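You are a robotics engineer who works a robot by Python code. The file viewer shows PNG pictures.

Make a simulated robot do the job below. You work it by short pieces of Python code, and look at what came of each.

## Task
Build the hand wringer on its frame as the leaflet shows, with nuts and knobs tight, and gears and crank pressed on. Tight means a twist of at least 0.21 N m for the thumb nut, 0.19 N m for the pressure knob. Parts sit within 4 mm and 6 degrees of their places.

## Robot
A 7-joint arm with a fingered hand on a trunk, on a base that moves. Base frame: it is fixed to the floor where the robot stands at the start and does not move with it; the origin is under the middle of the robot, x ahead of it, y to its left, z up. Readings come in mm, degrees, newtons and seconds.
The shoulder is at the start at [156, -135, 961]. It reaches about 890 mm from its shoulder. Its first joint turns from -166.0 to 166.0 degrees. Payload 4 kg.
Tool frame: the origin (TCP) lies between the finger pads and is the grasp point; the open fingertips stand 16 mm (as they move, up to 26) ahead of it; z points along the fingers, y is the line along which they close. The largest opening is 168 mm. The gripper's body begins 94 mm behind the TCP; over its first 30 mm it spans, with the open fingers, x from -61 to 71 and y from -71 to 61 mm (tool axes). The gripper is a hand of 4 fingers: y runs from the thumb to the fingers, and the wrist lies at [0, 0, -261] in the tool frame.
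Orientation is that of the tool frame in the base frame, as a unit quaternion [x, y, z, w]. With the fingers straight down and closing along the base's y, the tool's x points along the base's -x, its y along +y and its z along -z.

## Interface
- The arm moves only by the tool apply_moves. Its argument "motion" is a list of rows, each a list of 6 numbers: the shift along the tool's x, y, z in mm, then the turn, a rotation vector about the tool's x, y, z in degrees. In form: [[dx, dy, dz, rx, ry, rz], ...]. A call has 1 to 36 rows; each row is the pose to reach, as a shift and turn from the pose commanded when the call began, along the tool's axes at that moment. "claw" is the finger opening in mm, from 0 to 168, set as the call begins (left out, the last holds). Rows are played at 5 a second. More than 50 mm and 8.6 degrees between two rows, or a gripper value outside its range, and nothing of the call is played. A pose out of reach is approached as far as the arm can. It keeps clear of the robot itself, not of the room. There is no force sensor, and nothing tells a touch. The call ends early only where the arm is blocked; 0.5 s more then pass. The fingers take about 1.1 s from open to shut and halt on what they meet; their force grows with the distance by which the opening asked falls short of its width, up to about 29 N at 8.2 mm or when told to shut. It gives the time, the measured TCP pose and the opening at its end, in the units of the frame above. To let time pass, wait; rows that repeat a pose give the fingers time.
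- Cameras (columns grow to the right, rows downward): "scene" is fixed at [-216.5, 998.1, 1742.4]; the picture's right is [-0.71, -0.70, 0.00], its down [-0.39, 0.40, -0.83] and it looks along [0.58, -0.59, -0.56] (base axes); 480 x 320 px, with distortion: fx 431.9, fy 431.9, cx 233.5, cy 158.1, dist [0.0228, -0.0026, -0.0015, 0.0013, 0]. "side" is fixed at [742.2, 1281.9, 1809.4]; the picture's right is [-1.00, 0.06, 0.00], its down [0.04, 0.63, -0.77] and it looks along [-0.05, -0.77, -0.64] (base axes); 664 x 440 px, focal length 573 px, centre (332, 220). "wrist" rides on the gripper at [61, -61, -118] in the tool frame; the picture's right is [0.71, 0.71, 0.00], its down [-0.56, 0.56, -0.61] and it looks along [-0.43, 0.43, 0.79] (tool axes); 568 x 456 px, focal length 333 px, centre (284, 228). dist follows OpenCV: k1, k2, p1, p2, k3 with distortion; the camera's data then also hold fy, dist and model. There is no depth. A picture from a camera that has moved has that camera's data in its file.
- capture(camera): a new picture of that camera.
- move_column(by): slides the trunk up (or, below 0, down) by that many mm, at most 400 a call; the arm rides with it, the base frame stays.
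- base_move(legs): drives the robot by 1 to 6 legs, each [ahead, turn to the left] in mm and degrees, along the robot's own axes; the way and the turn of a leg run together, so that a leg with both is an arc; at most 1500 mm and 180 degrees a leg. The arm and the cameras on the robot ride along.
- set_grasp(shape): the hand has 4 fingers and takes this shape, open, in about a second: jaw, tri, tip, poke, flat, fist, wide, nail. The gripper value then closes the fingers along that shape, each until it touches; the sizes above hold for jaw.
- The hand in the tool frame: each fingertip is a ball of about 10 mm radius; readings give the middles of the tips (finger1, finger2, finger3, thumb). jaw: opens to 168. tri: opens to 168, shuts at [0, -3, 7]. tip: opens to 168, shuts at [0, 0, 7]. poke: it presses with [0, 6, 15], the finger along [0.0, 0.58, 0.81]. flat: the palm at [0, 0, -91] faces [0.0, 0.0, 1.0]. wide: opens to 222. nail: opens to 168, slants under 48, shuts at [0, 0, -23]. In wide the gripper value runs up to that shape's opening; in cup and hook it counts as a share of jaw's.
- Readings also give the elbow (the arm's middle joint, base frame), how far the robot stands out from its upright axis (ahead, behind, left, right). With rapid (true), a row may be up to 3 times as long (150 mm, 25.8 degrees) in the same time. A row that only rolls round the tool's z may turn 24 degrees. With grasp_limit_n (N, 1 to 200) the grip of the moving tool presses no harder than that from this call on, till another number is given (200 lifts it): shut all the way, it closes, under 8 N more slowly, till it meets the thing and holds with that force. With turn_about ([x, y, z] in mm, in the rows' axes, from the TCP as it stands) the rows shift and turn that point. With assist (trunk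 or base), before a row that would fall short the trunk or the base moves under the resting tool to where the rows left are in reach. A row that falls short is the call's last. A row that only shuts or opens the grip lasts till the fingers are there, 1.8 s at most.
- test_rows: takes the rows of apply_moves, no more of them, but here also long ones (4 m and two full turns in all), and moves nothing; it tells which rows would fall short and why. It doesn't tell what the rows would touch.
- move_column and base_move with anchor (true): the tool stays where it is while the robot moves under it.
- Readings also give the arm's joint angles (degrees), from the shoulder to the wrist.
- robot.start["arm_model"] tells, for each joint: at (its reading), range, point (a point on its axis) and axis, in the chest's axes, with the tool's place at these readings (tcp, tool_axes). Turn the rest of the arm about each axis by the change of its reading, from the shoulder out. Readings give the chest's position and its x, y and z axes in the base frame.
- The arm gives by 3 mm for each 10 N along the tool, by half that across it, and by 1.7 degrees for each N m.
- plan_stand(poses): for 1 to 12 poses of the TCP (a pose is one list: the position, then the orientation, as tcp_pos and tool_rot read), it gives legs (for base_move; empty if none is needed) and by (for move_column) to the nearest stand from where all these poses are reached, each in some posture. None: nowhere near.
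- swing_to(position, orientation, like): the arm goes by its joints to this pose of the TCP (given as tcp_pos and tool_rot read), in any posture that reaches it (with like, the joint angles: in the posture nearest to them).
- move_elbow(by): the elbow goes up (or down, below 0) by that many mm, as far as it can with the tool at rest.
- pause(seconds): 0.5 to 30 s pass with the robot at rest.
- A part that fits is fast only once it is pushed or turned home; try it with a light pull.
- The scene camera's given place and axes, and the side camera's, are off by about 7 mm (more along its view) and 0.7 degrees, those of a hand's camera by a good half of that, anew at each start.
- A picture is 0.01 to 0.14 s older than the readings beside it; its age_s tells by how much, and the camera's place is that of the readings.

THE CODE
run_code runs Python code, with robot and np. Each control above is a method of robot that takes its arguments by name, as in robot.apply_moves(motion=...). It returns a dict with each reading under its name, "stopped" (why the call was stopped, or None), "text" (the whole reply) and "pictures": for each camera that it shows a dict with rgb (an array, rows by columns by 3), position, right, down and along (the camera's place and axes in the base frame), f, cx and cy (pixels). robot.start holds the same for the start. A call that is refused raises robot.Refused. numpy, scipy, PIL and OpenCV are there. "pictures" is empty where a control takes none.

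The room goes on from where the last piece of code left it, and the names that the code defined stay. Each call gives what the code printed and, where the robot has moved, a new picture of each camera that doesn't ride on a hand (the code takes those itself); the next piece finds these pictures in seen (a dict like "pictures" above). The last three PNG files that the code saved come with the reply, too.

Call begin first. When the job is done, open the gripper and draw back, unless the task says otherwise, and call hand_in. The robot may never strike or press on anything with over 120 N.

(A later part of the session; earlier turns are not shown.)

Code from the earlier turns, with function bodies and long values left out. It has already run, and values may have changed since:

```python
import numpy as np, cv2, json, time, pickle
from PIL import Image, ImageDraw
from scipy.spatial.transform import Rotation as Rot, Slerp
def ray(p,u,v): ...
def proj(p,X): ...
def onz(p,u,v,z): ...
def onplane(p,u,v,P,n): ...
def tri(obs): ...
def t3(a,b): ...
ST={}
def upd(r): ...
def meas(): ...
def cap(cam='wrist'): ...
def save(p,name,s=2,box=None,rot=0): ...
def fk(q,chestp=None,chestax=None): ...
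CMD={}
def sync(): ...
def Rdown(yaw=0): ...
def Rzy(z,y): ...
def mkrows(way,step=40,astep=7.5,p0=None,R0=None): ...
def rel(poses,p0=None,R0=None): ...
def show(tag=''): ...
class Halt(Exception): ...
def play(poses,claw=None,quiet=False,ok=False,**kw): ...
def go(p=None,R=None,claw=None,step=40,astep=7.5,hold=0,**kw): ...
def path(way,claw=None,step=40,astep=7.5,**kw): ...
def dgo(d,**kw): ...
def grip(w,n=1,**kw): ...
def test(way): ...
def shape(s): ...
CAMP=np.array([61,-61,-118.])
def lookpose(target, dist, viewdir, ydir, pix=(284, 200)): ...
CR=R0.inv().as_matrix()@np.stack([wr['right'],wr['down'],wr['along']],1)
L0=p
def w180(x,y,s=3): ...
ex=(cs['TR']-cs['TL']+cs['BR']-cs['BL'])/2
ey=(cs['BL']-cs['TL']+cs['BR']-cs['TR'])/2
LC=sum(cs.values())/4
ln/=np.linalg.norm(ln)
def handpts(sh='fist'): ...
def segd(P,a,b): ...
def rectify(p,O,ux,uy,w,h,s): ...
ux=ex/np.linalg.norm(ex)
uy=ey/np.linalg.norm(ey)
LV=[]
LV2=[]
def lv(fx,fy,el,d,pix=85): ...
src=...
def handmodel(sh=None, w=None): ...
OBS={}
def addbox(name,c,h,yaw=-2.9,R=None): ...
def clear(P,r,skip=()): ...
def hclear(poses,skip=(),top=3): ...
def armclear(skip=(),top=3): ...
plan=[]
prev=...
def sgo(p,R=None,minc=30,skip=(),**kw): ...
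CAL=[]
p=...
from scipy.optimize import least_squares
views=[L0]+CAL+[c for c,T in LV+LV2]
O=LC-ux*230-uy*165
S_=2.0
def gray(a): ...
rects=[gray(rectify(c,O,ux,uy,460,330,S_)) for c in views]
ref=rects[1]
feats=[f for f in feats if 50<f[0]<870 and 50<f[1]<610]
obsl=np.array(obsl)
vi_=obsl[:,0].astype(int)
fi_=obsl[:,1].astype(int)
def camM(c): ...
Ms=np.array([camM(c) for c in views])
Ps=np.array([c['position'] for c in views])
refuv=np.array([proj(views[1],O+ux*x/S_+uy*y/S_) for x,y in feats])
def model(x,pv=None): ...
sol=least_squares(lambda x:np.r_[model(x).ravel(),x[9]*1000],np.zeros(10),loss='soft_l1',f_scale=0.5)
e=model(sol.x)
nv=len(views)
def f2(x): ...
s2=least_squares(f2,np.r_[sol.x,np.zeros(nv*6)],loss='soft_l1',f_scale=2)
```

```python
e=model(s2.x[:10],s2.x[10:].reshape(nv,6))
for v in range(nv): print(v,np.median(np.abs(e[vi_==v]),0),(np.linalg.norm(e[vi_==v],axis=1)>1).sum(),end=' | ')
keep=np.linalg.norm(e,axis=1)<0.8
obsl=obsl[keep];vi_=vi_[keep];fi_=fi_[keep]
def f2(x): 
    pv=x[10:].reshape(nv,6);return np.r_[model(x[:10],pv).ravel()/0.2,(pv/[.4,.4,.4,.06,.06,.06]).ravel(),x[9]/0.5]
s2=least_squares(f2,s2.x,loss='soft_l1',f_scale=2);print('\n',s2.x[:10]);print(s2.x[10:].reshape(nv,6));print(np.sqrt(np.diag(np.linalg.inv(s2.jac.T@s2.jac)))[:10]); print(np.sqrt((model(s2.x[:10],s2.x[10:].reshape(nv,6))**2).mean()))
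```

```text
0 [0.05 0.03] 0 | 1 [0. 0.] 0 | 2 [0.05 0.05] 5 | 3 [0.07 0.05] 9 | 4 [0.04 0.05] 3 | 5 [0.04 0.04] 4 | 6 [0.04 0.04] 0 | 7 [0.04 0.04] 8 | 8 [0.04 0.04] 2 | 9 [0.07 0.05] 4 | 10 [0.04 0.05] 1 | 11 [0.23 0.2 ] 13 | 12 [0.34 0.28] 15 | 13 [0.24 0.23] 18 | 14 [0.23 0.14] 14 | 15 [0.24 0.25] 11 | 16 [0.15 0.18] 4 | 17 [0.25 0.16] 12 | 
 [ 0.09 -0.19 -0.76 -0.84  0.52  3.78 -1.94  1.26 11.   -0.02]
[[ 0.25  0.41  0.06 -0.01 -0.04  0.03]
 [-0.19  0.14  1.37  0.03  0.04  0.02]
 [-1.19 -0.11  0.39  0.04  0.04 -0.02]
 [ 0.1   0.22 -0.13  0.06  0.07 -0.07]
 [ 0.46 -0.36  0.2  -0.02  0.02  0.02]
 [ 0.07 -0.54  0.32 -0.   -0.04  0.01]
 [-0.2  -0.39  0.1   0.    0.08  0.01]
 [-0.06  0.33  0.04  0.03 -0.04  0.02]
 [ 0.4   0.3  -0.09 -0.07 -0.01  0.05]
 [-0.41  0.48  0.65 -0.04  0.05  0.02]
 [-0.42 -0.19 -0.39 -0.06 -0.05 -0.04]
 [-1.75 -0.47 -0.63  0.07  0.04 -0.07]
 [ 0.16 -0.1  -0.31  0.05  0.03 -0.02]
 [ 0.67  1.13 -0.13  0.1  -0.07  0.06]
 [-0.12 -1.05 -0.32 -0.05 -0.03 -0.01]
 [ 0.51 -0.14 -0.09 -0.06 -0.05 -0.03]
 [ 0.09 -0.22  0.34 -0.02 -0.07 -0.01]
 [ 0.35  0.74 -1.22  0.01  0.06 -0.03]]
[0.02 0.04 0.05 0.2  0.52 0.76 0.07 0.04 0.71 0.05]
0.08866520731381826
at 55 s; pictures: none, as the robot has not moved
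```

```python
CX=s2.x[:6].copy()
src=r'''
def camM(c): 
    M=np.stack([c['right'],c['down'],c['along']],1);U,_,V=np.linalg.svd(M);return U@V
def fix(c):
    c=dict(c)
    if 'raw' not in c: c['raw']=(camM(c),np.array(c['position'],float))
    M,P=c['raw']
    c['position']=P+M@CX[3:6]; M2=M@Rot.from_rotvec(np.radians(CX[:3])).as_matrix()
    c['right'],c['down'],c['along']=M2.T;c['f']=333.3
    c['Rt']=Rot.from_matrix(M@CR.T)
    return c
PICS={}
def wc(name=None):
    c=fix(cap('wrist'));c['tips']=np.array(ST['fingertips']);c['w']=ST['grip_width']
    PICS[name or 'last']=c;return c
def grid(c,s=3,box=None,step=20,marks=None,lines=None):
    # enlarged crop with ticks labelled in original pixel coordinates
    box=box or (0,0,c['rgb'].shape[1],c['rgb'].shape[0]);box=tuple(int(round(b)) for b in box)
    im=Image.fromarray(c['rgb']).crop(box);im=im.resize((int(im.width*s),int(im.height*s)),Image.BICUBIC);d=ImageDraw.Draw(im)
    if step:
        for u in range(-(-box[0]//step)*step,box[2],step):
            d.line([((u-box[0])*s,0),((u-box[0])*s,8)],fill='yellow');d.text(((u-box[0])*s+2,8),str(u),fill='yellow')
        for v in range(-(-box[1]//step)*step,box[3],step):
            d.line([(0,(v-box[1])*s),(8,(v-box[1])*s)],fill='yellow');d.text((10,(v-box[1])*s-5),str(v),fill='yellow')
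    f=lambda X:tuple((proj(c,X)-box[:2])*s)
    for X in (marks if marks is not None else []):
        u,v=f(X);d.line([(u-6,v),(u+6,v)],fill='red');d.line([(u,v-6),(u,v+6)],fill='red')
    for a,b in (lines or []):
        if (np.array(a)-c['position'])@c['along']>5 and (np.array(b)-c['position'])@c['along']>5: d.line([f(a),f(b)],fill=(255,0,255),width=1)
    return im
def tile(ims,name,cols=2):
    ims=[Image.fromarray(i) if isinstance(i,np.ndarray) else i for i in ims]
    w=max(i.width for i in ims);h=max(i.height for i in ims);rows=-(-len(ims)//cols)
    T=Image.new('RGB',(w*cols,h*rows))
    for k,i in enumerate(ims): T.paste(i,((k%cols)*w,(k//cols)*h))
    if max(T.size)>2000: print('too big',T.size)
    T.save(name+'.png')
'''
open('h5.py','w').write(src); exec(src)
CAL=[fix(c) for c in CAL];L0=fix(L0)
LC=LC+ln*11; OBS['leaf']=(LC,)+OBS['leaf'][1:]
sgo([597,0,1130],Rdown(42));wc('fl1')
sgo([597,10,1000],Rdown(42));wc('fl2');print(armclear())
sgo([597,10,880],Rdown(42));wc('fl3');print(armclear())
sgo([597,0,1130],Rdown(42))
sgo([597,0,1130],Rdown(-138));wc('fr1')
sgo([597,0,1000],Rdown(-138));wc('fr2')
sgo([597,0,880],Rdown(-138));wc('fr3')
sgo([597,0,1130],Rdown(-138))
tile([grid(PICS[k],1.7,step=50) for k in('fl1','fl2','fl3','fr1')],'a');tile([grid(PICS[k],1.7,step=50) for k in('fr2','fr3')],'b')
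```

```text
t 57.8 tcp [ 595.5    0.2 1129.2] err [-1.5  0.2 -0.8] [ 0.19 -0.17 -0.06] w 221.4 q [2.4, 0.1, -21.7, 112.4, -12.8, 89.2, -121.7] chz 1100.5 
 t 59.1 tcp [598.4   8.7 996.7] err [ 1.4 -1.3 -3.3] [ 0.21  0.08 -0.16] w 221.4 q [0.7, -3.3, -17.5, 135.7, -0.4, 61.8, -129.0] chz 1100.4 
[('postL', 150), ('postR', 154), ('footR', 209)]
 t 60.4 tcp [595.5   5.3 878.8] err [-1.5 -4.7 -1.2] [-0.11 -0.04 -0.16] w 221.4 q [3.7, -8.5, 0.9, 146.8, 0.2, 32.4, -127.3] chz 1100.5 
[('postL', 100), ('postR', 103), ('footR', 205)]
 t 62.2 tcp [ 597.3   -4.6 1128.4] err [ 0.3 -4.6 -1.6] [-0.07 -0.15 -0.16] w 221.4 q [6.4, -11.4, -21.4, 112.2, 3.3, 89.1, -130.3] chz 1100.4 
 t 67.8 tcp [ 597.     1.1 1129.3] err [ 0.   1.1 -0.7] [-0.19  0.17 -0.27] w 221.4 q [-20.3, 29.7, -17.5, 108.8, 12.4, 88.8, 26.2] chz 1101.3 
 t 69.0 tcp [596.2  -1.  998.5] err [-0.8 -1.  -1.5] [-0.19  0.17 -0.16] w 221.4 q [-20.1, 33.8, -14.3, 132.4, 0.5, 62.1, 33.9] chz 1101.3 
 t 70.1 tcp [594.3  -0.6 877.2] err [-2.7 -0.6 -2.8] [-0.08  0.21 -0.16] w 221.4 q [-22.4, 37.2, 4.7, 142.5, 0.3, 33.0, 33.0] chz 1101.5 
 t 72.0 tcp [ 598.3   -2.  1129.6] err [ 1.3 -2.  -0.4] [-0.04  0.11 -0.16] w 221.4 q [-23.5, 37.8, -16.5, 108.0, 5.1, 88.5, 28.6] chz 1101.3
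at 72 s; pictures: scene, side, a.png, b.png
```

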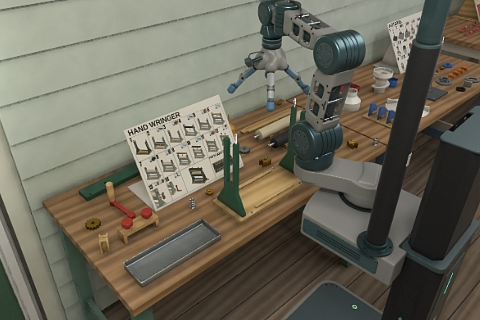

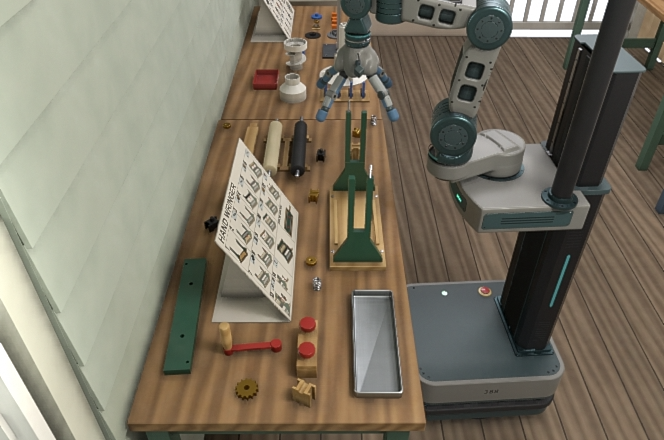

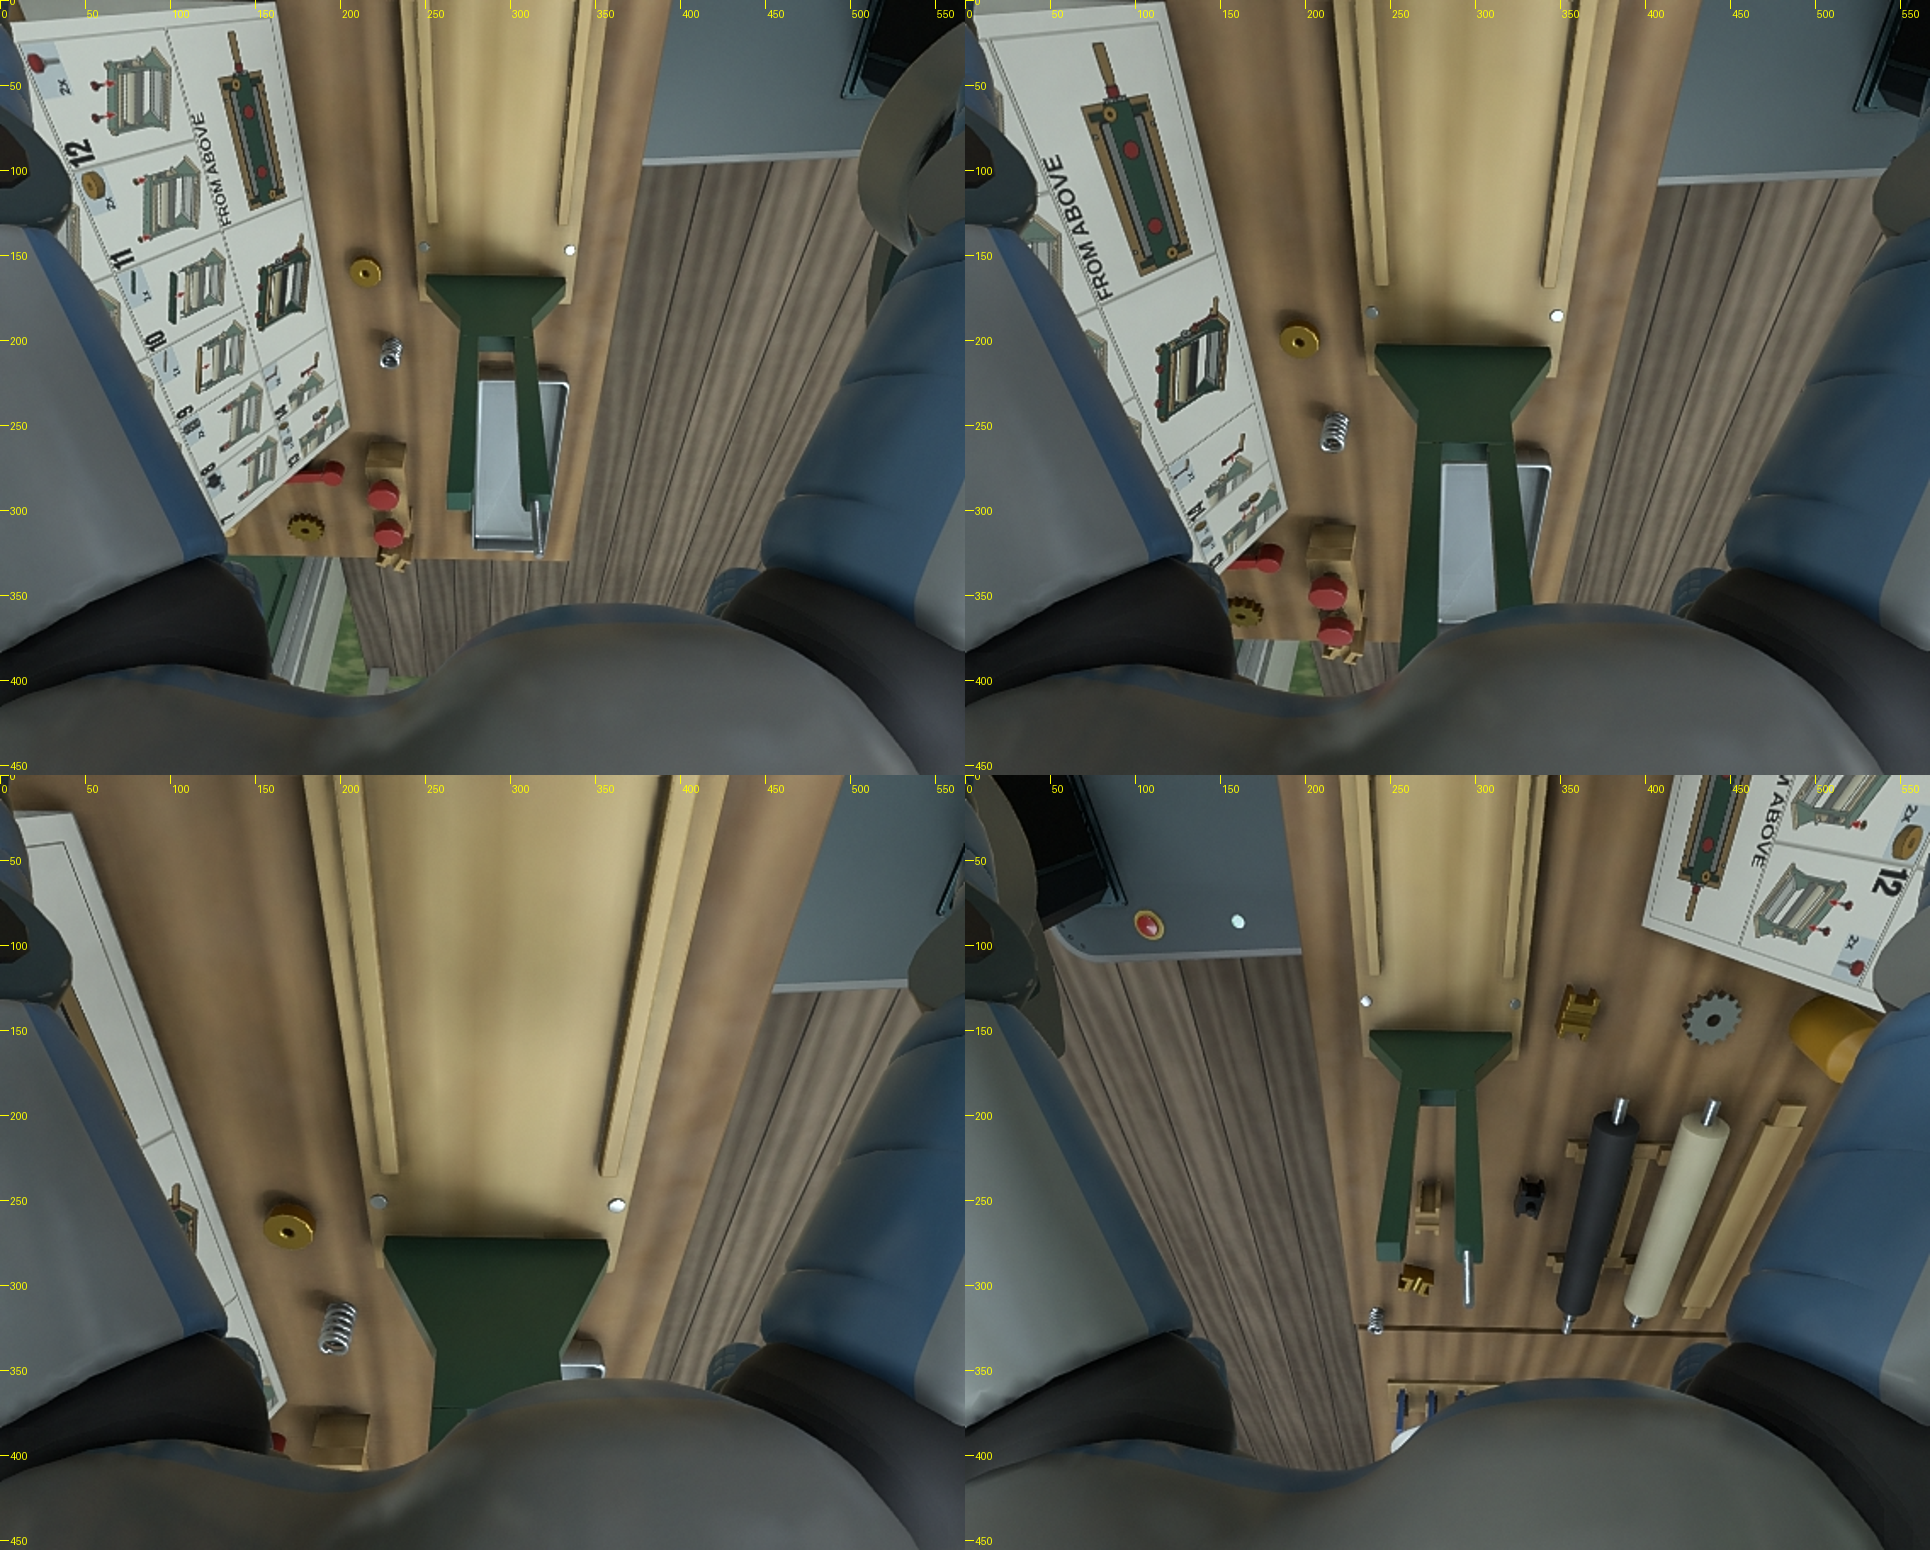

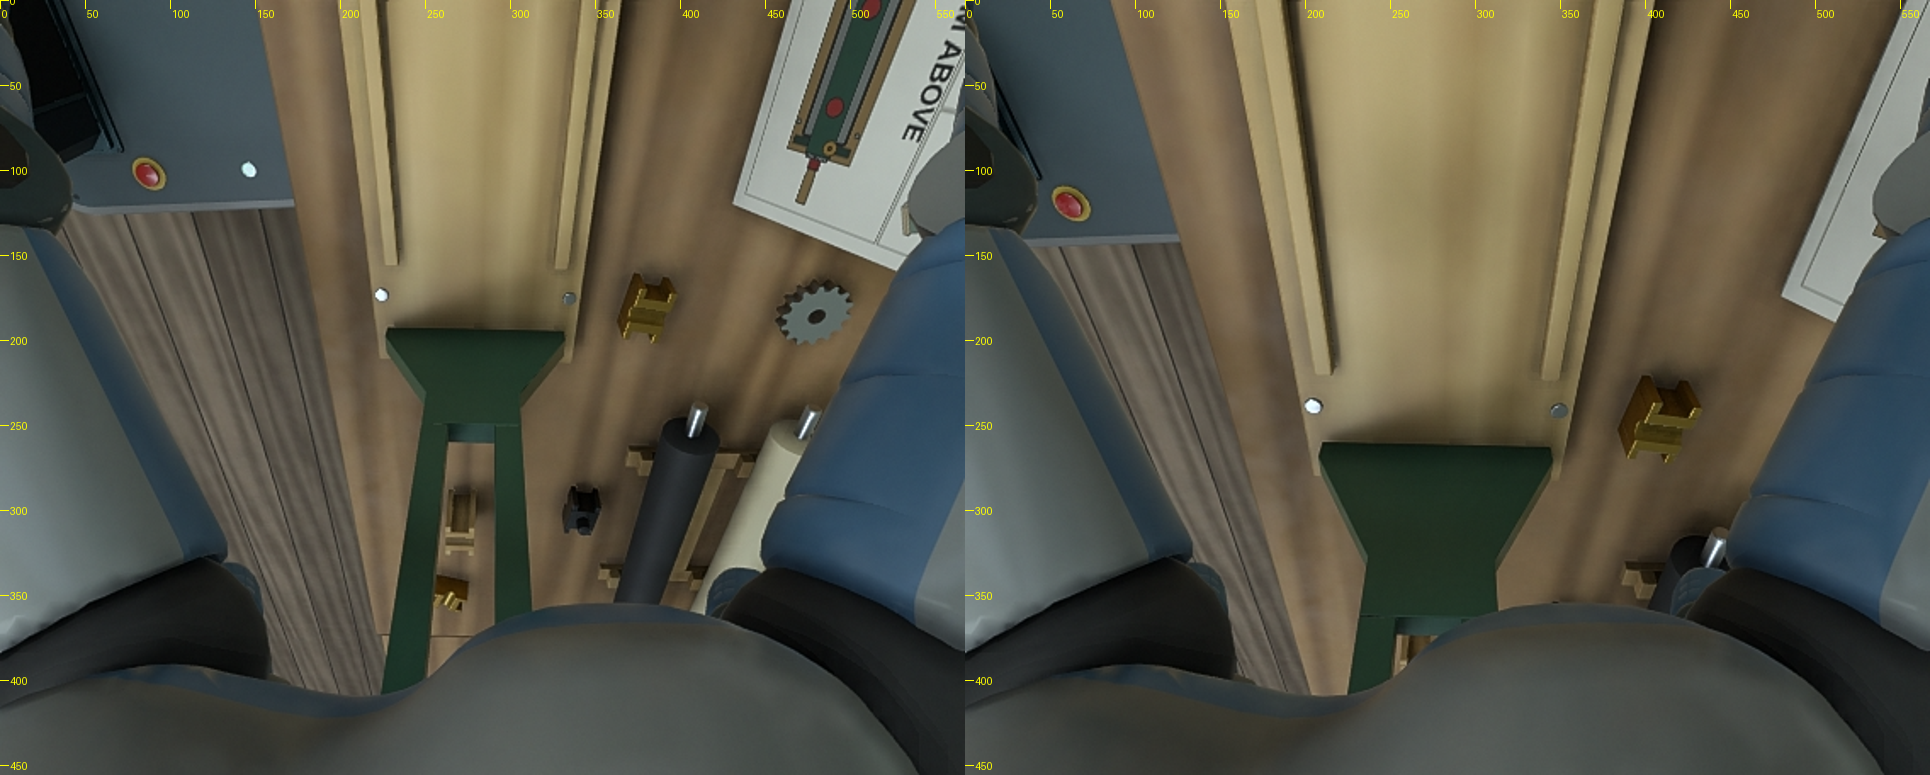

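```python
P=PICS
def T(*a): 
    X,e=tri([(P[a[i]],*a[i+1]) for i in range(0,len(a),2)]);return X,e
k=1/1.7
s_lr=T('fl1',(425*k,247*k),'fl2',((1372-965)*k,313*k),'fl3',(379*k,(1202-775)*k));print(s_lr)
s_lf=T('fl1',(570*k,250*k),'fl2',((1557-965)*k,316*k),'fl3',(616.5*k,(1205.5-775)*k));print(s_lf)
s_rf=T('fr1',((1366-965)*k,(1001.5-775)*k),'fr2',(381.5*k,295*k),'fr3',((1313-965)*k,406*k));print(s_rf)
s_rr=T('fr1',((1515-965)*k,(1004-775)*k),'fr2',(569.5*k,298.5*k),'fr3',((1559.5-965)*k,410.5*k));print(s_rr)
def topview(name,tgt,yaw,dist=215,pix=(284,200),pitch=None):
    R=Rdown(yaw)
    if pitch is not None: R=pitch*R
    v=R.apply(CR@np.array([(pix[0]-284)/333.3,(pix[1]-228)/333.3,1]));v/=np.linalg.norm(v)
    while True:
        p=np.array(tgt)-v*dist-R.apply(CAMP)
        if hclear([(p,R)])[0][1]>25: break
        dist+=5
    sgo(p,R,quiet=True);c=wc(name);print(name,dist,c['tcp'],armclear(top=1));return c
for yaw in (-138,-48,42): topview(f'tL{yaw}',[603,167,1025],yaw,190)
for yaw in (42,-48,-138): topview(f'tR{yaw}',[587,-158,1025],yaw,190)
tile([grid(P[f't{s}{y}'],3.2,(184,110,384,310)) for s in 'LR' for y in(-138,-48,42)],'a',3)
```

```text
(array([661.77, 132.49, 754.96]), [0.55, 0.51, 0.86])
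(array([528.04, 140.44, 755.04]), [1.14, 0.38, 0.91])
(array([ 511.8 , -110.28,  757.81]), [1.04, 0.56, 0.5])
(array([ 645.53, -120.05,  754.68]), [0.63, 0.17, 0.53])
tL-138 190 [ 601.   183.5 1066.7] [('postL', 155)]
tL-48 190 [ 586.2  168.3 1066.2] [('postL', 154)]
tL42 190 [ 602.   149.6 1063.6] [('postL', 154)]
tR42 190 [ 586.6 -178.1 1067.6] [('postR', 142)]
tR-48 190 [ 568.6 -157.  1066.9] [('postR', 146)]
tR-138 190 [ 589.2 -140.4 1067.9] [('postR', 156)]
at 87 s; pictures: scene, side, a.png
```

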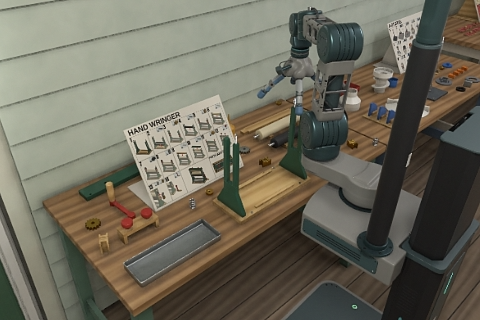

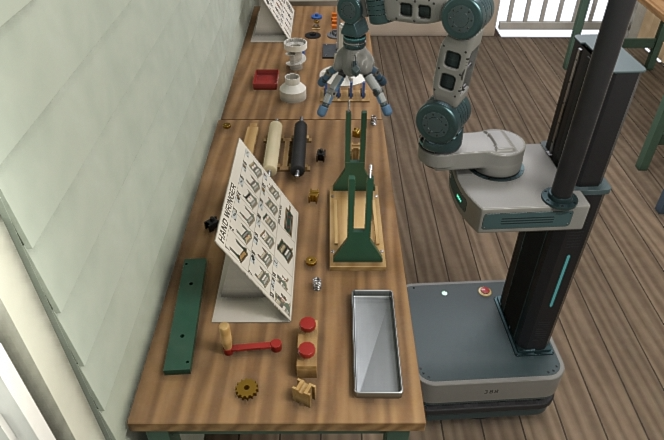

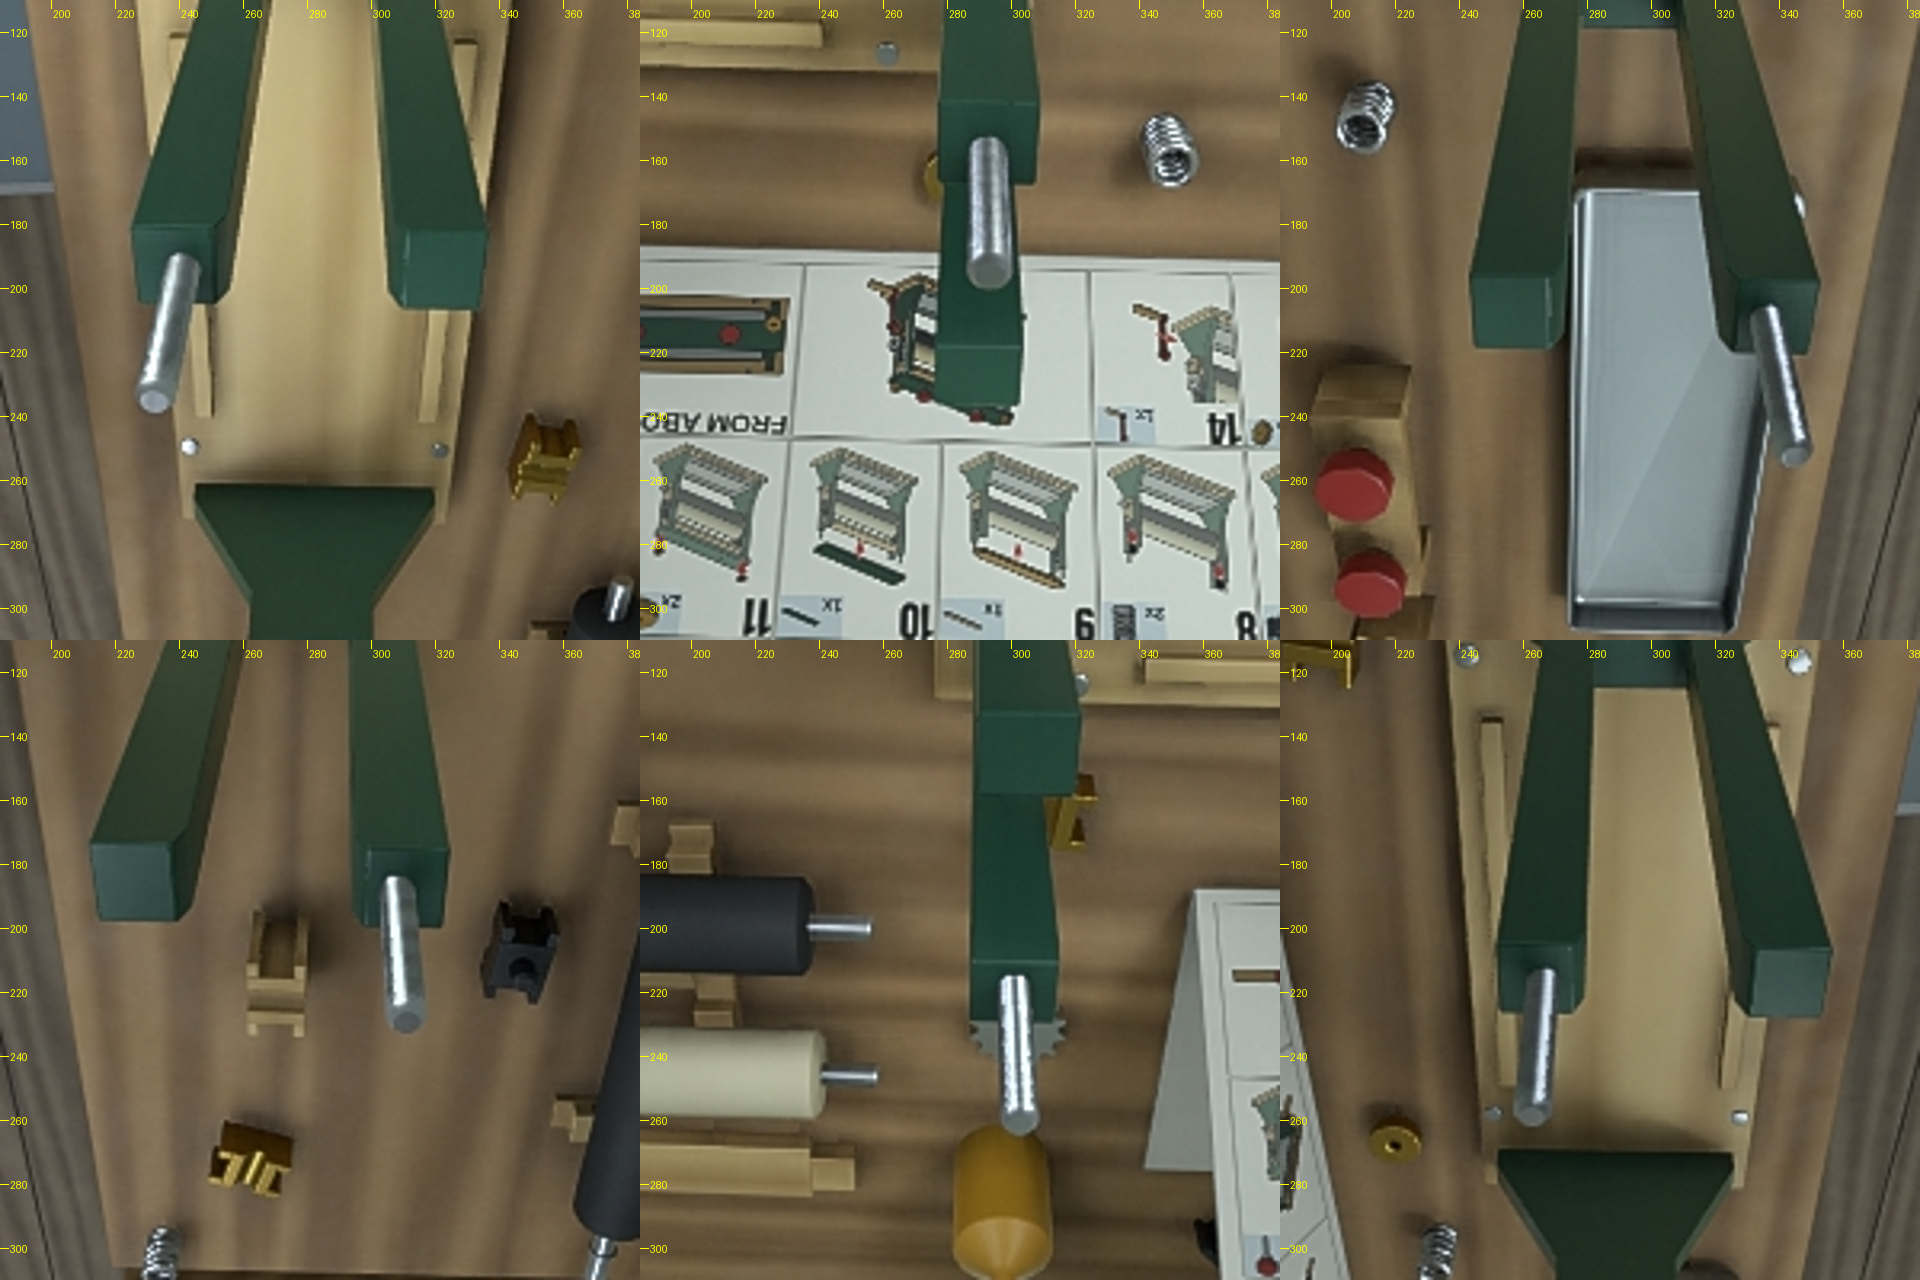

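```python
def tp(x,y): return (184+(x%640)/3.2,110+(y%640)/3.2)
D={'L':{'front_outer_front':[(133,225),(1039,101),(1810,354)],'front_outer_slot':[(216,225),(1036,184),(1733,353)],'front_inner_slot':[(220,303),(939,183),(1737,278)],'front_inner_front':[(139,303),(938,101),(1820,279)],
'rear_outer_slot':[(402,229),(1023,345),(1552,349)],'rear_outer_rear':[(487,230),(1020,405),(1475,348)],'rear_inner_rear':[(481,310),(936,404),(1470,272)],'rear_inner_slot':[(402,308),(937,345),(1551,275)],'stud':[(155,397),(990,271),(1794,452)]},
'R':{'front_outer_front':[(99,921),(979,712),(1832,948)],'front_outer_slot':[(178,921),(979,795),(1749,947)],'front_inner_slot':[(172,841),(1077,795),(1745,1017)],'front_inner_front':[(90,843),(1081,712),(1823,1018)],
'rear_outer_slot':[(366,926),(972,961),(1580,943)],'rear_outer_rear':[(443,927),(972,1021),(1497,942)],'rear_inner_rear':[(449,849),(1056,1022),(1501,1013)],'rear_inner_slot':[(366,848),(1059,961),(1578,1014)],'stud':[(405,1018),(1020,1121),(1532,1113)]}}
PT={}
for s in 'LR':
    for n,l in D[s].items():
        X,e=tri([(P[f't{s}{y}'],*tp(*q)) for y,q in zip((-138,-48,42),l)]);PT[s,n]=X;print(s,n,X,e)
cL=np.mean([v for (s,n),v in PT.items() if s=='L' and n!='stud'],0);cR=np.mean([v for (s,n),v in PT.items() if s=='R' and n!='stud'],0)
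FC=(cL+cR)/2;FY=np.degrees(np.arctan2(-(cL-cR)[0],(cL-cR)[1]));print(cL,cR,FC,FY,np.linalg.norm(cL-cR))
FR=Rot.from_euler('z',FY,degrees=True)
def W(x,y,z): return FR.apply([x,y,0])+[FC[0],FC[1],z]
def F(X): return FR.inv().apply(np.array(X,float)-[FC[0],FC[1],0])
for k_,v in PT.items(): print(k_,F(v))
for s in (s_lr,s_lf,s_rf,s_rr): print(F(s[0]))
```

```text
L front_outer_front [ 567.79  179.68 1026.75] [0.12, 0.38, 0.43]
L front_outer_slot [ 581.57  179.17 1026.72] [0.16, 0.23, 0.32]
L front_inner_slot [ 581.    163.65 1026.51] [0.53, 0.25, 0.7]
L front_inner_front [ 567.    164.25 1026.78] [0.57, 0.13, 0.66]
L rear_outer_slot [ 613.06  177.11 1026.75] [0.99, 0.16, 1.1]
L rear_outer_rear [ 626.9   176.43 1026.68] [0.84, 0.18, 0.99]
L rear_inner_rear [ 626.29  160.69 1026.68] [0.49, 0.31, 0.65]
L rear_inner_slot [ 612.59  161.66 1026.87] [0.5, 0.23, 0.65]
L stud [ 575.57  171.67 1062.04] [0.46, 0.32, 0.7]
R front_outer_front [ 547.38 -154.96 1027.21] [0.48, 0.78, 0.63]
R front_outer_slot [ 561.38 -155.49 1026.77] [0.9, 0.75, 0.88]
R front_inner_slot [ 561.94 -139.96 1026.84] [0.5, 0.68, 0.58]
R front_inner_front [ 548.08 -139.67 1027.39] [0.22, 0.66, 0.55]
R rear_outer_slot [ 592.7  -157.69 1026.96] [0.37, 0.84, 1.0]
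R rear_outer_rear [ 606.62 -158.35 1026.65] [0.43, 0.84, 0.6]
R rear_inner_rear [ 607.27 -142.87 1026.99] [0.52, 0.77, 0.59]
R rear_inner_slot [ 593.37 -142.29 1027.19] [0.2, 0.6, 0.49]
R stud [ 598.62 -150.22 1062.36] [0.53, 0.43, 0.52]
[ 597.03  170.33 1026.72] [ 577.34 -148.91 1027.  ] [ 587.18   10.71 1026.86] -3.5285141503579145 319.8465236739856
('L', 'front_outer_front') [ -29.75  167.46 1026.75]
('L', 'front_outer_slot') [ -15.97  167.8  1026.72]
('L', 'front_inner_slot') [ -15.58  152.27 1026.51]
('L', 'front_inner_front') [ -29.6   152.01 1026.78]
('L', 'rear_outer_slot') [  15.58  167.68 1026.75]
('L', 'rear_outer_rear') [  29.44  167.85 1026.68]
('L', 'rear_inner_rear') [  29.81  152.1  1026.68]
('L', 'rear_inner_slot') [  16.07  152.23 1026.87]
('L', 'stud') [ -21.5   159.94 1062.04]
('R', 'front_outer_front') [ -29.53 -167.8  1027.21]
('R', 'front_outer_slot') [ -15.52 -167.47 1026.77]
('R', 'front_inner_slot') [ -15.92 -151.94 1026.84]
('R', 'front_inner_front') [ -29.78 -152.5  1027.39]
('R', 'rear_outer_slot') [  15.87 -167.75 1026.96]
('R', 'rear_outer_rear') [  29.8  -167.54 1026.65]
('R', 'rear_inner_rear') [  29.5  -152.06 1026.99]
('R', 'rear_inner_slot') [  15.59 -152.33 1027.19]
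('R', 'stud') [  21.32 -159.92 1062.36]
[ 66.94 126.13 754.96]
[-67.02 125.84 755.04]
[ -67.79 -125.4   757.81]
[  66.28 -126.92  754.68]
at 87 s; pictures: none, as the robot has not moved
```

```python
for s,sg in (('L',1),('R',-1)):
    addbox('post'+s,W(0,160*sg,890),[30,8,137],FY);addbox('foot'+s,W(0,160*sg,780),[62,8,55],FY);addbox('stud'+s,W(-21.5*sg,160*sg,1045),[4,4,18],FY)
addbox('table',[790,0,714],[310,630,22]);addbox('fbase',W(0,0,745),[73,182,12],FY)
addbox('knobs',[742,462,768],[25,70,33]);addbox('crank',[915,455,785],[18,18,52])
sgo([600,150,1130],Rdown(-48));print(armclear())
def view(name,tgt,yaw,dist,pix=(284,170),pitch=None):
    R=Rdown(yaw)
    if pitch is not None: R=pitch*R
    v=R.apply(CR@np.array([(pix[0]-284)/333.3,(pix[1]-228)/333.3,1]));v/=np.linalg.norm(v)
    while True:
        p=np.array(tgt)-v*dist-R.apply(CAMP)
        if hclear([(p,R)])[0][1]>25: break
        dist+=5
    t=test([(p,R)])
    if 'every row' not in t: print(name,'SKIP',t[:250]);return
    sgo(p,R,quiet=True);c=wc(name);print(name,dist,c['tcp'],armclear(top=2),ST['joint angles']);return c
view('tray1',[600,440,745],-48,360)
view('tray2',[600,440,745],42,380)
view('tray3',[600,440,745],-138,380)
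tile([grid(P[k],1.7,step=50) for k in('tray1','tray2','tray3') if k in P],'a')
```

```text
t 90.5 tcp [ 601.2  150.4 1129.5] err [ 1.2  0.4 -0.5] [-0.22  0.35 -0.31] w 221.4 q [-27.4, 9.6, -13.9, 105.6, 3.1, 88.7, -27.0] chz 1101.4 
[('postL', 159), ('studL', 164), ('footL', 204)]
tray1 360 [520.8 443.3 942.8] [('postL', 202), ('studL', 207)] [-58.1, 4.6, 19.5, 104.8, 0.0, 56.0, 11.5]
tray2 380 [595.5 346.6 960.6] [('studL', 145), ('postL', 161)] [-35.1, -9.9, 13.6, 109.0, -0.1, 57.7, -87.3]
tray3 380 [605.9 532.2 959. ] [('studL', 190), ('postL', 205)] [-61.8, 11.5, 46.8, 56.7, -0.4, 76.7, 98.8]
at 102 s; pictures: scene, side, a.png
```

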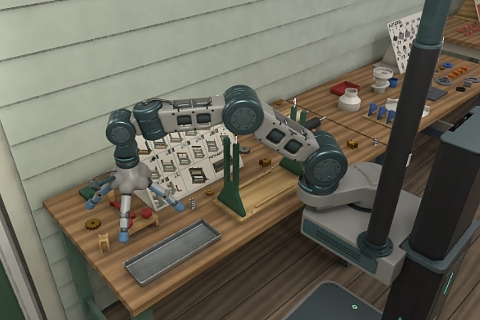

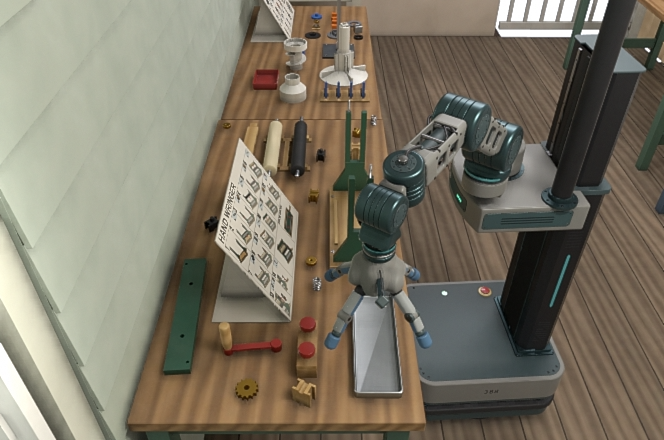

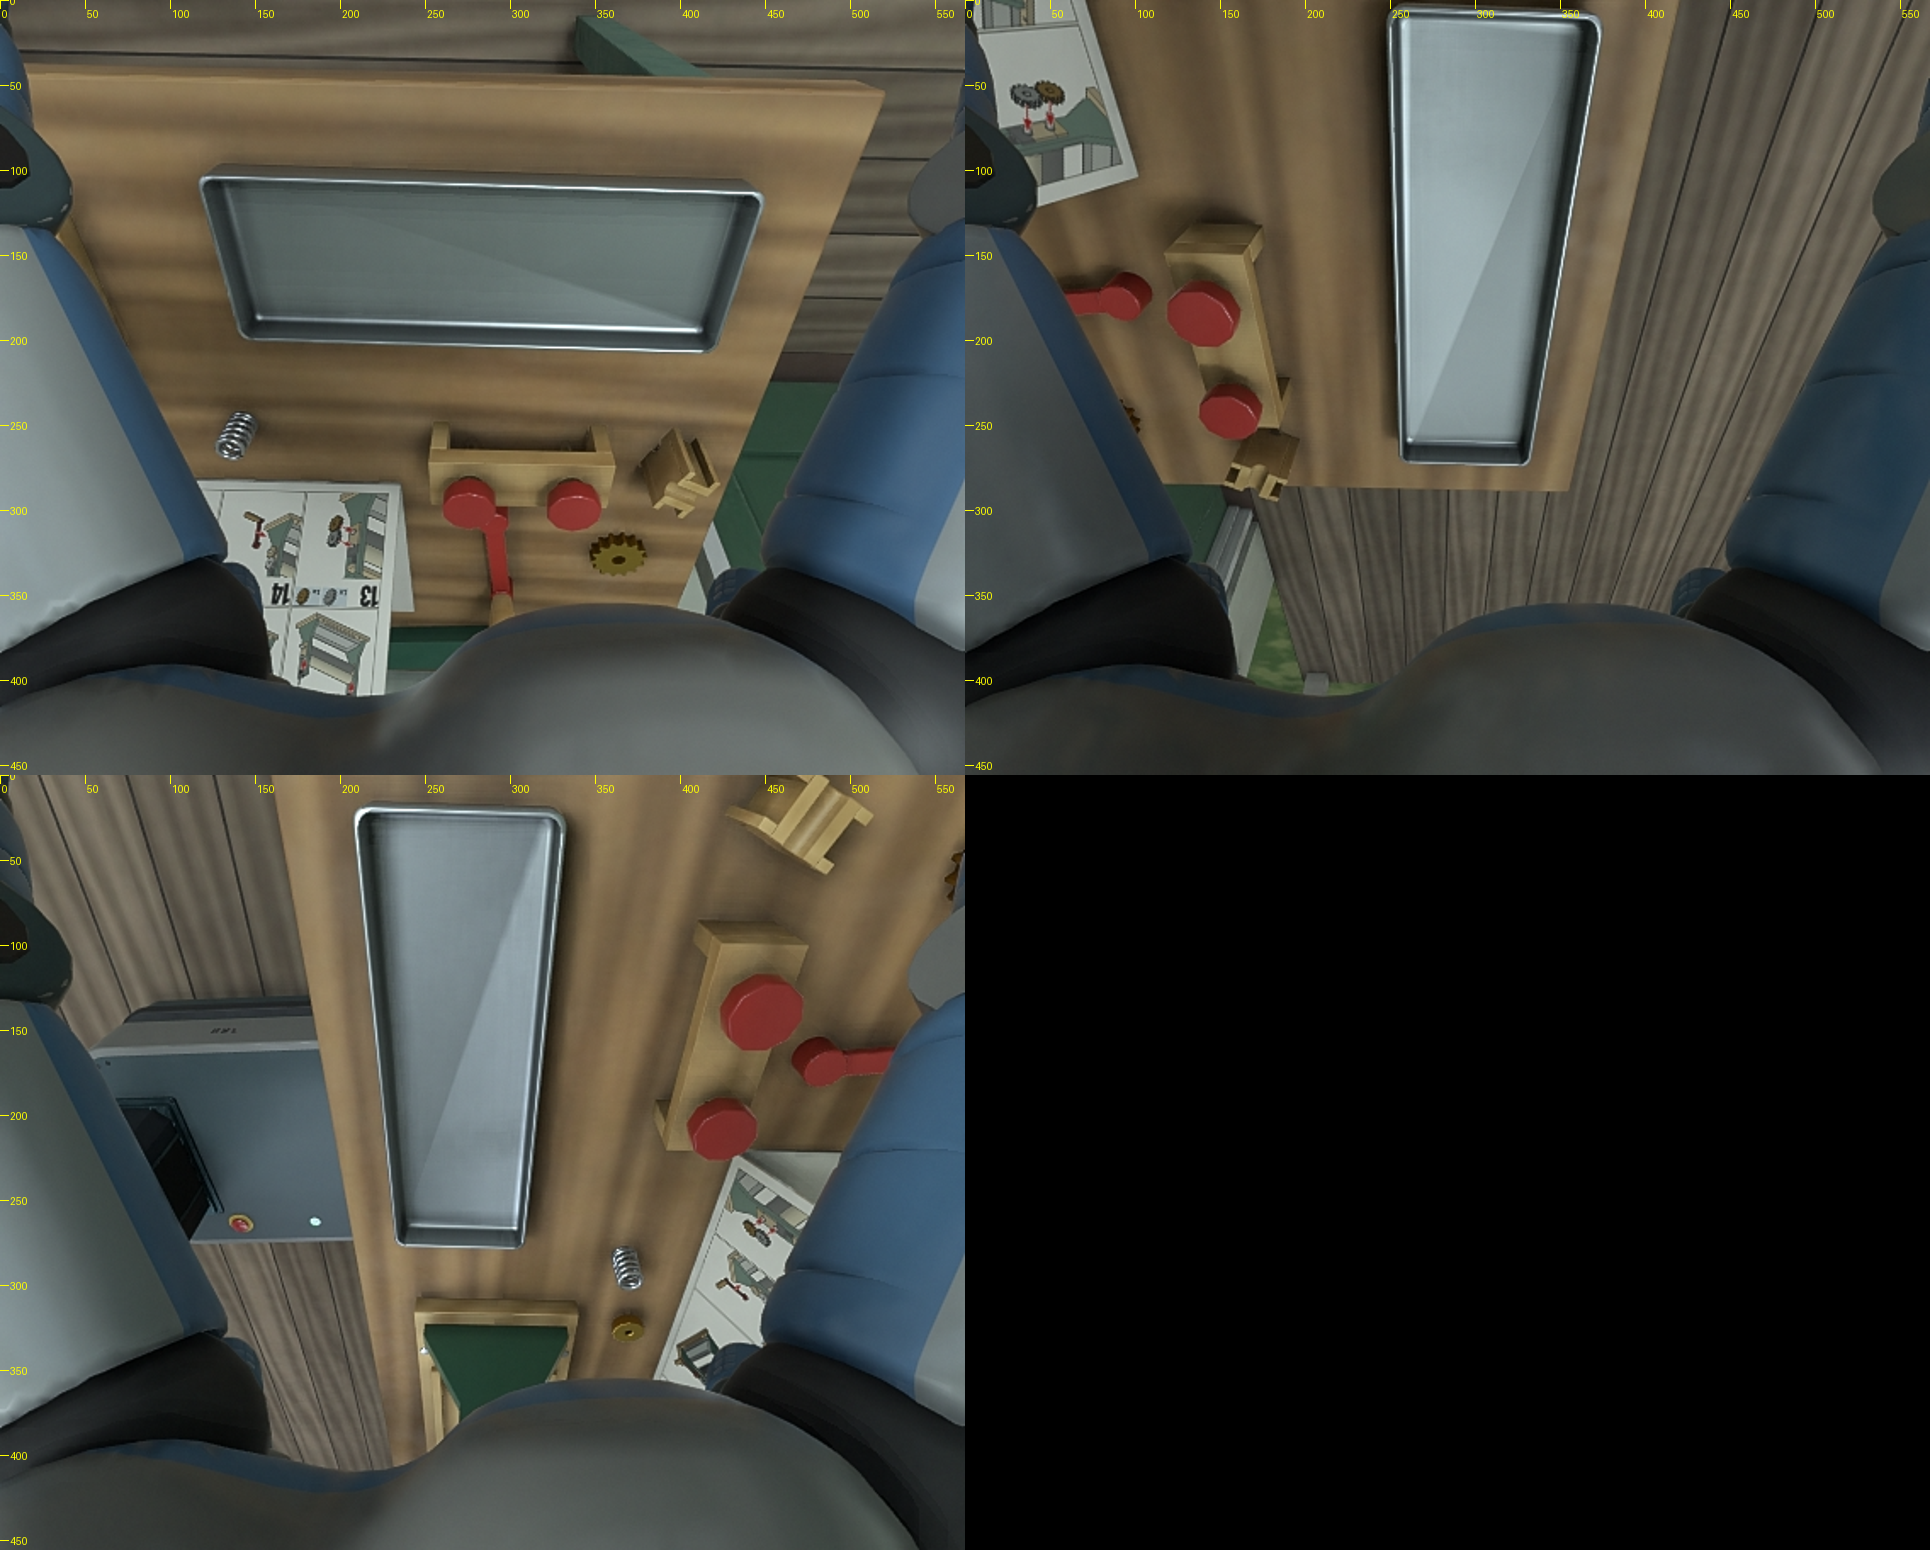

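```python
def tq(x,y): return ((x%965)/1.7,(y%775)/1.7)
C=[]
for l in [[(198,176),(1603,12),(395,1246)],[(765,193),(1530,466),(353,806)],[(717,353),(1399,463),(567,811)],[(239,338),(1387,10),(524,1249)]]:
    X,e=tri([(P[k],*tq(*q)) for k,q in zip(('tray1','tray2','tray3'),l)]);print(X,e);C.append(X)
C=np.array(C);TRC=C.mean(0);dl=(C[1]+C[2]-C[0]-C[3])/2;dw=(C[2]+C[3]-C[0]-C[1])/2
print(TRC,np.linalg.norm(dl),np.linalg.norm(dw),np.degrees(np.arctan2(-dl[0],dl[1])),np.degrees(np.arctan2(dw[1],dw[0])))
print('table corner',tri([(P['tray1'],*tq(884,92)),(P['tray2'],*tq(1569,491))]))
src=r'''
def ortho(c,cx,cy,z,hw=60,s=6,yaw=0,hh=None,gs=10,marks=None,polys=None):
    # top view: picture up = +x', left = +y' (axes turned by yaw); ticks in mm from the centre
    hh=hh or hw;Rz=Rot.from_euler('z',yaw,degrees=True);ax=Rz.apply([1,0,0]);ay=Rz.apply([0,1,0])
    return plane(c,[cx,cy,z],ax,ay,hw,hh,s,gs,marks,polys)
def plane(c,C,up,left,hw=60,hh=60,s=6,gs=10,marks=None,polys=None):
    C=np.array(C,float);up=np.array(up,float);left=np.array(left,float)
    xs,ys=np.meshgrid(hw-(np.arange(int(2*hw*s))+.5)/s,hh-(np.arange(int(2*hh*s))+.5)/s)
    X=C+xs[...,None]*left+ys[...,None]*up
    uv=proj(c,X.reshape(-1,3)).reshape(xs.shape+(2,)).astype(np.float32)-0.5
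    a=cv2.remap(c['rgb'],uv[...,0],uv[...,1],cv2.INTER_CUBIC)
    if c.get('gamma'): a=(255*(a/255.)**c['gamma']).astype(np.uint8)
    im=Image.fromarray(a);d=ImageDraw.Draw(im)
    for g in range(-int(hw//gs)*gs,int(hw)+1,gs):
        u=(hw-g)*s;d.line([(u,0),(u,7)],fill='yellow');d.text((u+2,7),str(g),fill='yellow')
        for h in range(-int(hh//gs)*gs,int(hh)+1,gs): v=(hh-h)*s;d.point([(u,v),(u-1,v),(u,v-1),(u-1,v-1)],fill='cyan')
    for h in range(-int(hh//gs)*gs,int(hh)+1,gs): v=(hh-h)*s;d.line([(0,v),(7,v)],fill='yellow');d.text((9,v-5),str(h),fill='yellow')
    d.line([(hw*s-6,hh*s),(hw*s+6,hh*s)],fill='red');d.line([(hw*s,hh*s-6),(hw*s,hh*s+6)],fill='red')
    for pl in polys or []: d.line([((hw-b)*s,(hh-a_)*s) for a_,b in pl],fill=(255,0,255),width=1)
    return im
def circ(r,a=0,b=0,n=48): return [(a+r*np.cos(t),b+r*np.sin(t)) for t in np.linspace(0,2*np.pi,n+1)]
def rect(a,b,ca=0,cb=0): return [(ca+a,cb+b),(ca+a,cb-b),(ca-a,cb-b),(ca-a,cb+b),(ca+a,cb+b)]
'''
open('h6.py','w').write(src); exec(src)
tile([ortho(P[k],FC[0],FC[1],758,190,4.6,FY,80) for k in('fl3','fr3')],'a',1)
```

```text
[521.08 289.77 760.84] [1.81, 2.3, 2.93]
[541.61 586.48 760.26] [1.11, 0.25, 1.06]
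[643.4  580.99 759.67] [0.87, 1.34, 0.98]
[621.56 283.16 761.78] [1.3, 1.77, 0.57]
[581.91 435.1  760.64] 298.03000752105237 101.31642183416292 -4.07564965230124 -3.4243315599143327
table corner (array([501.74, 643.91, 735.59]), [0.35, 0.35])
at 102 s; pictures: a.png
```

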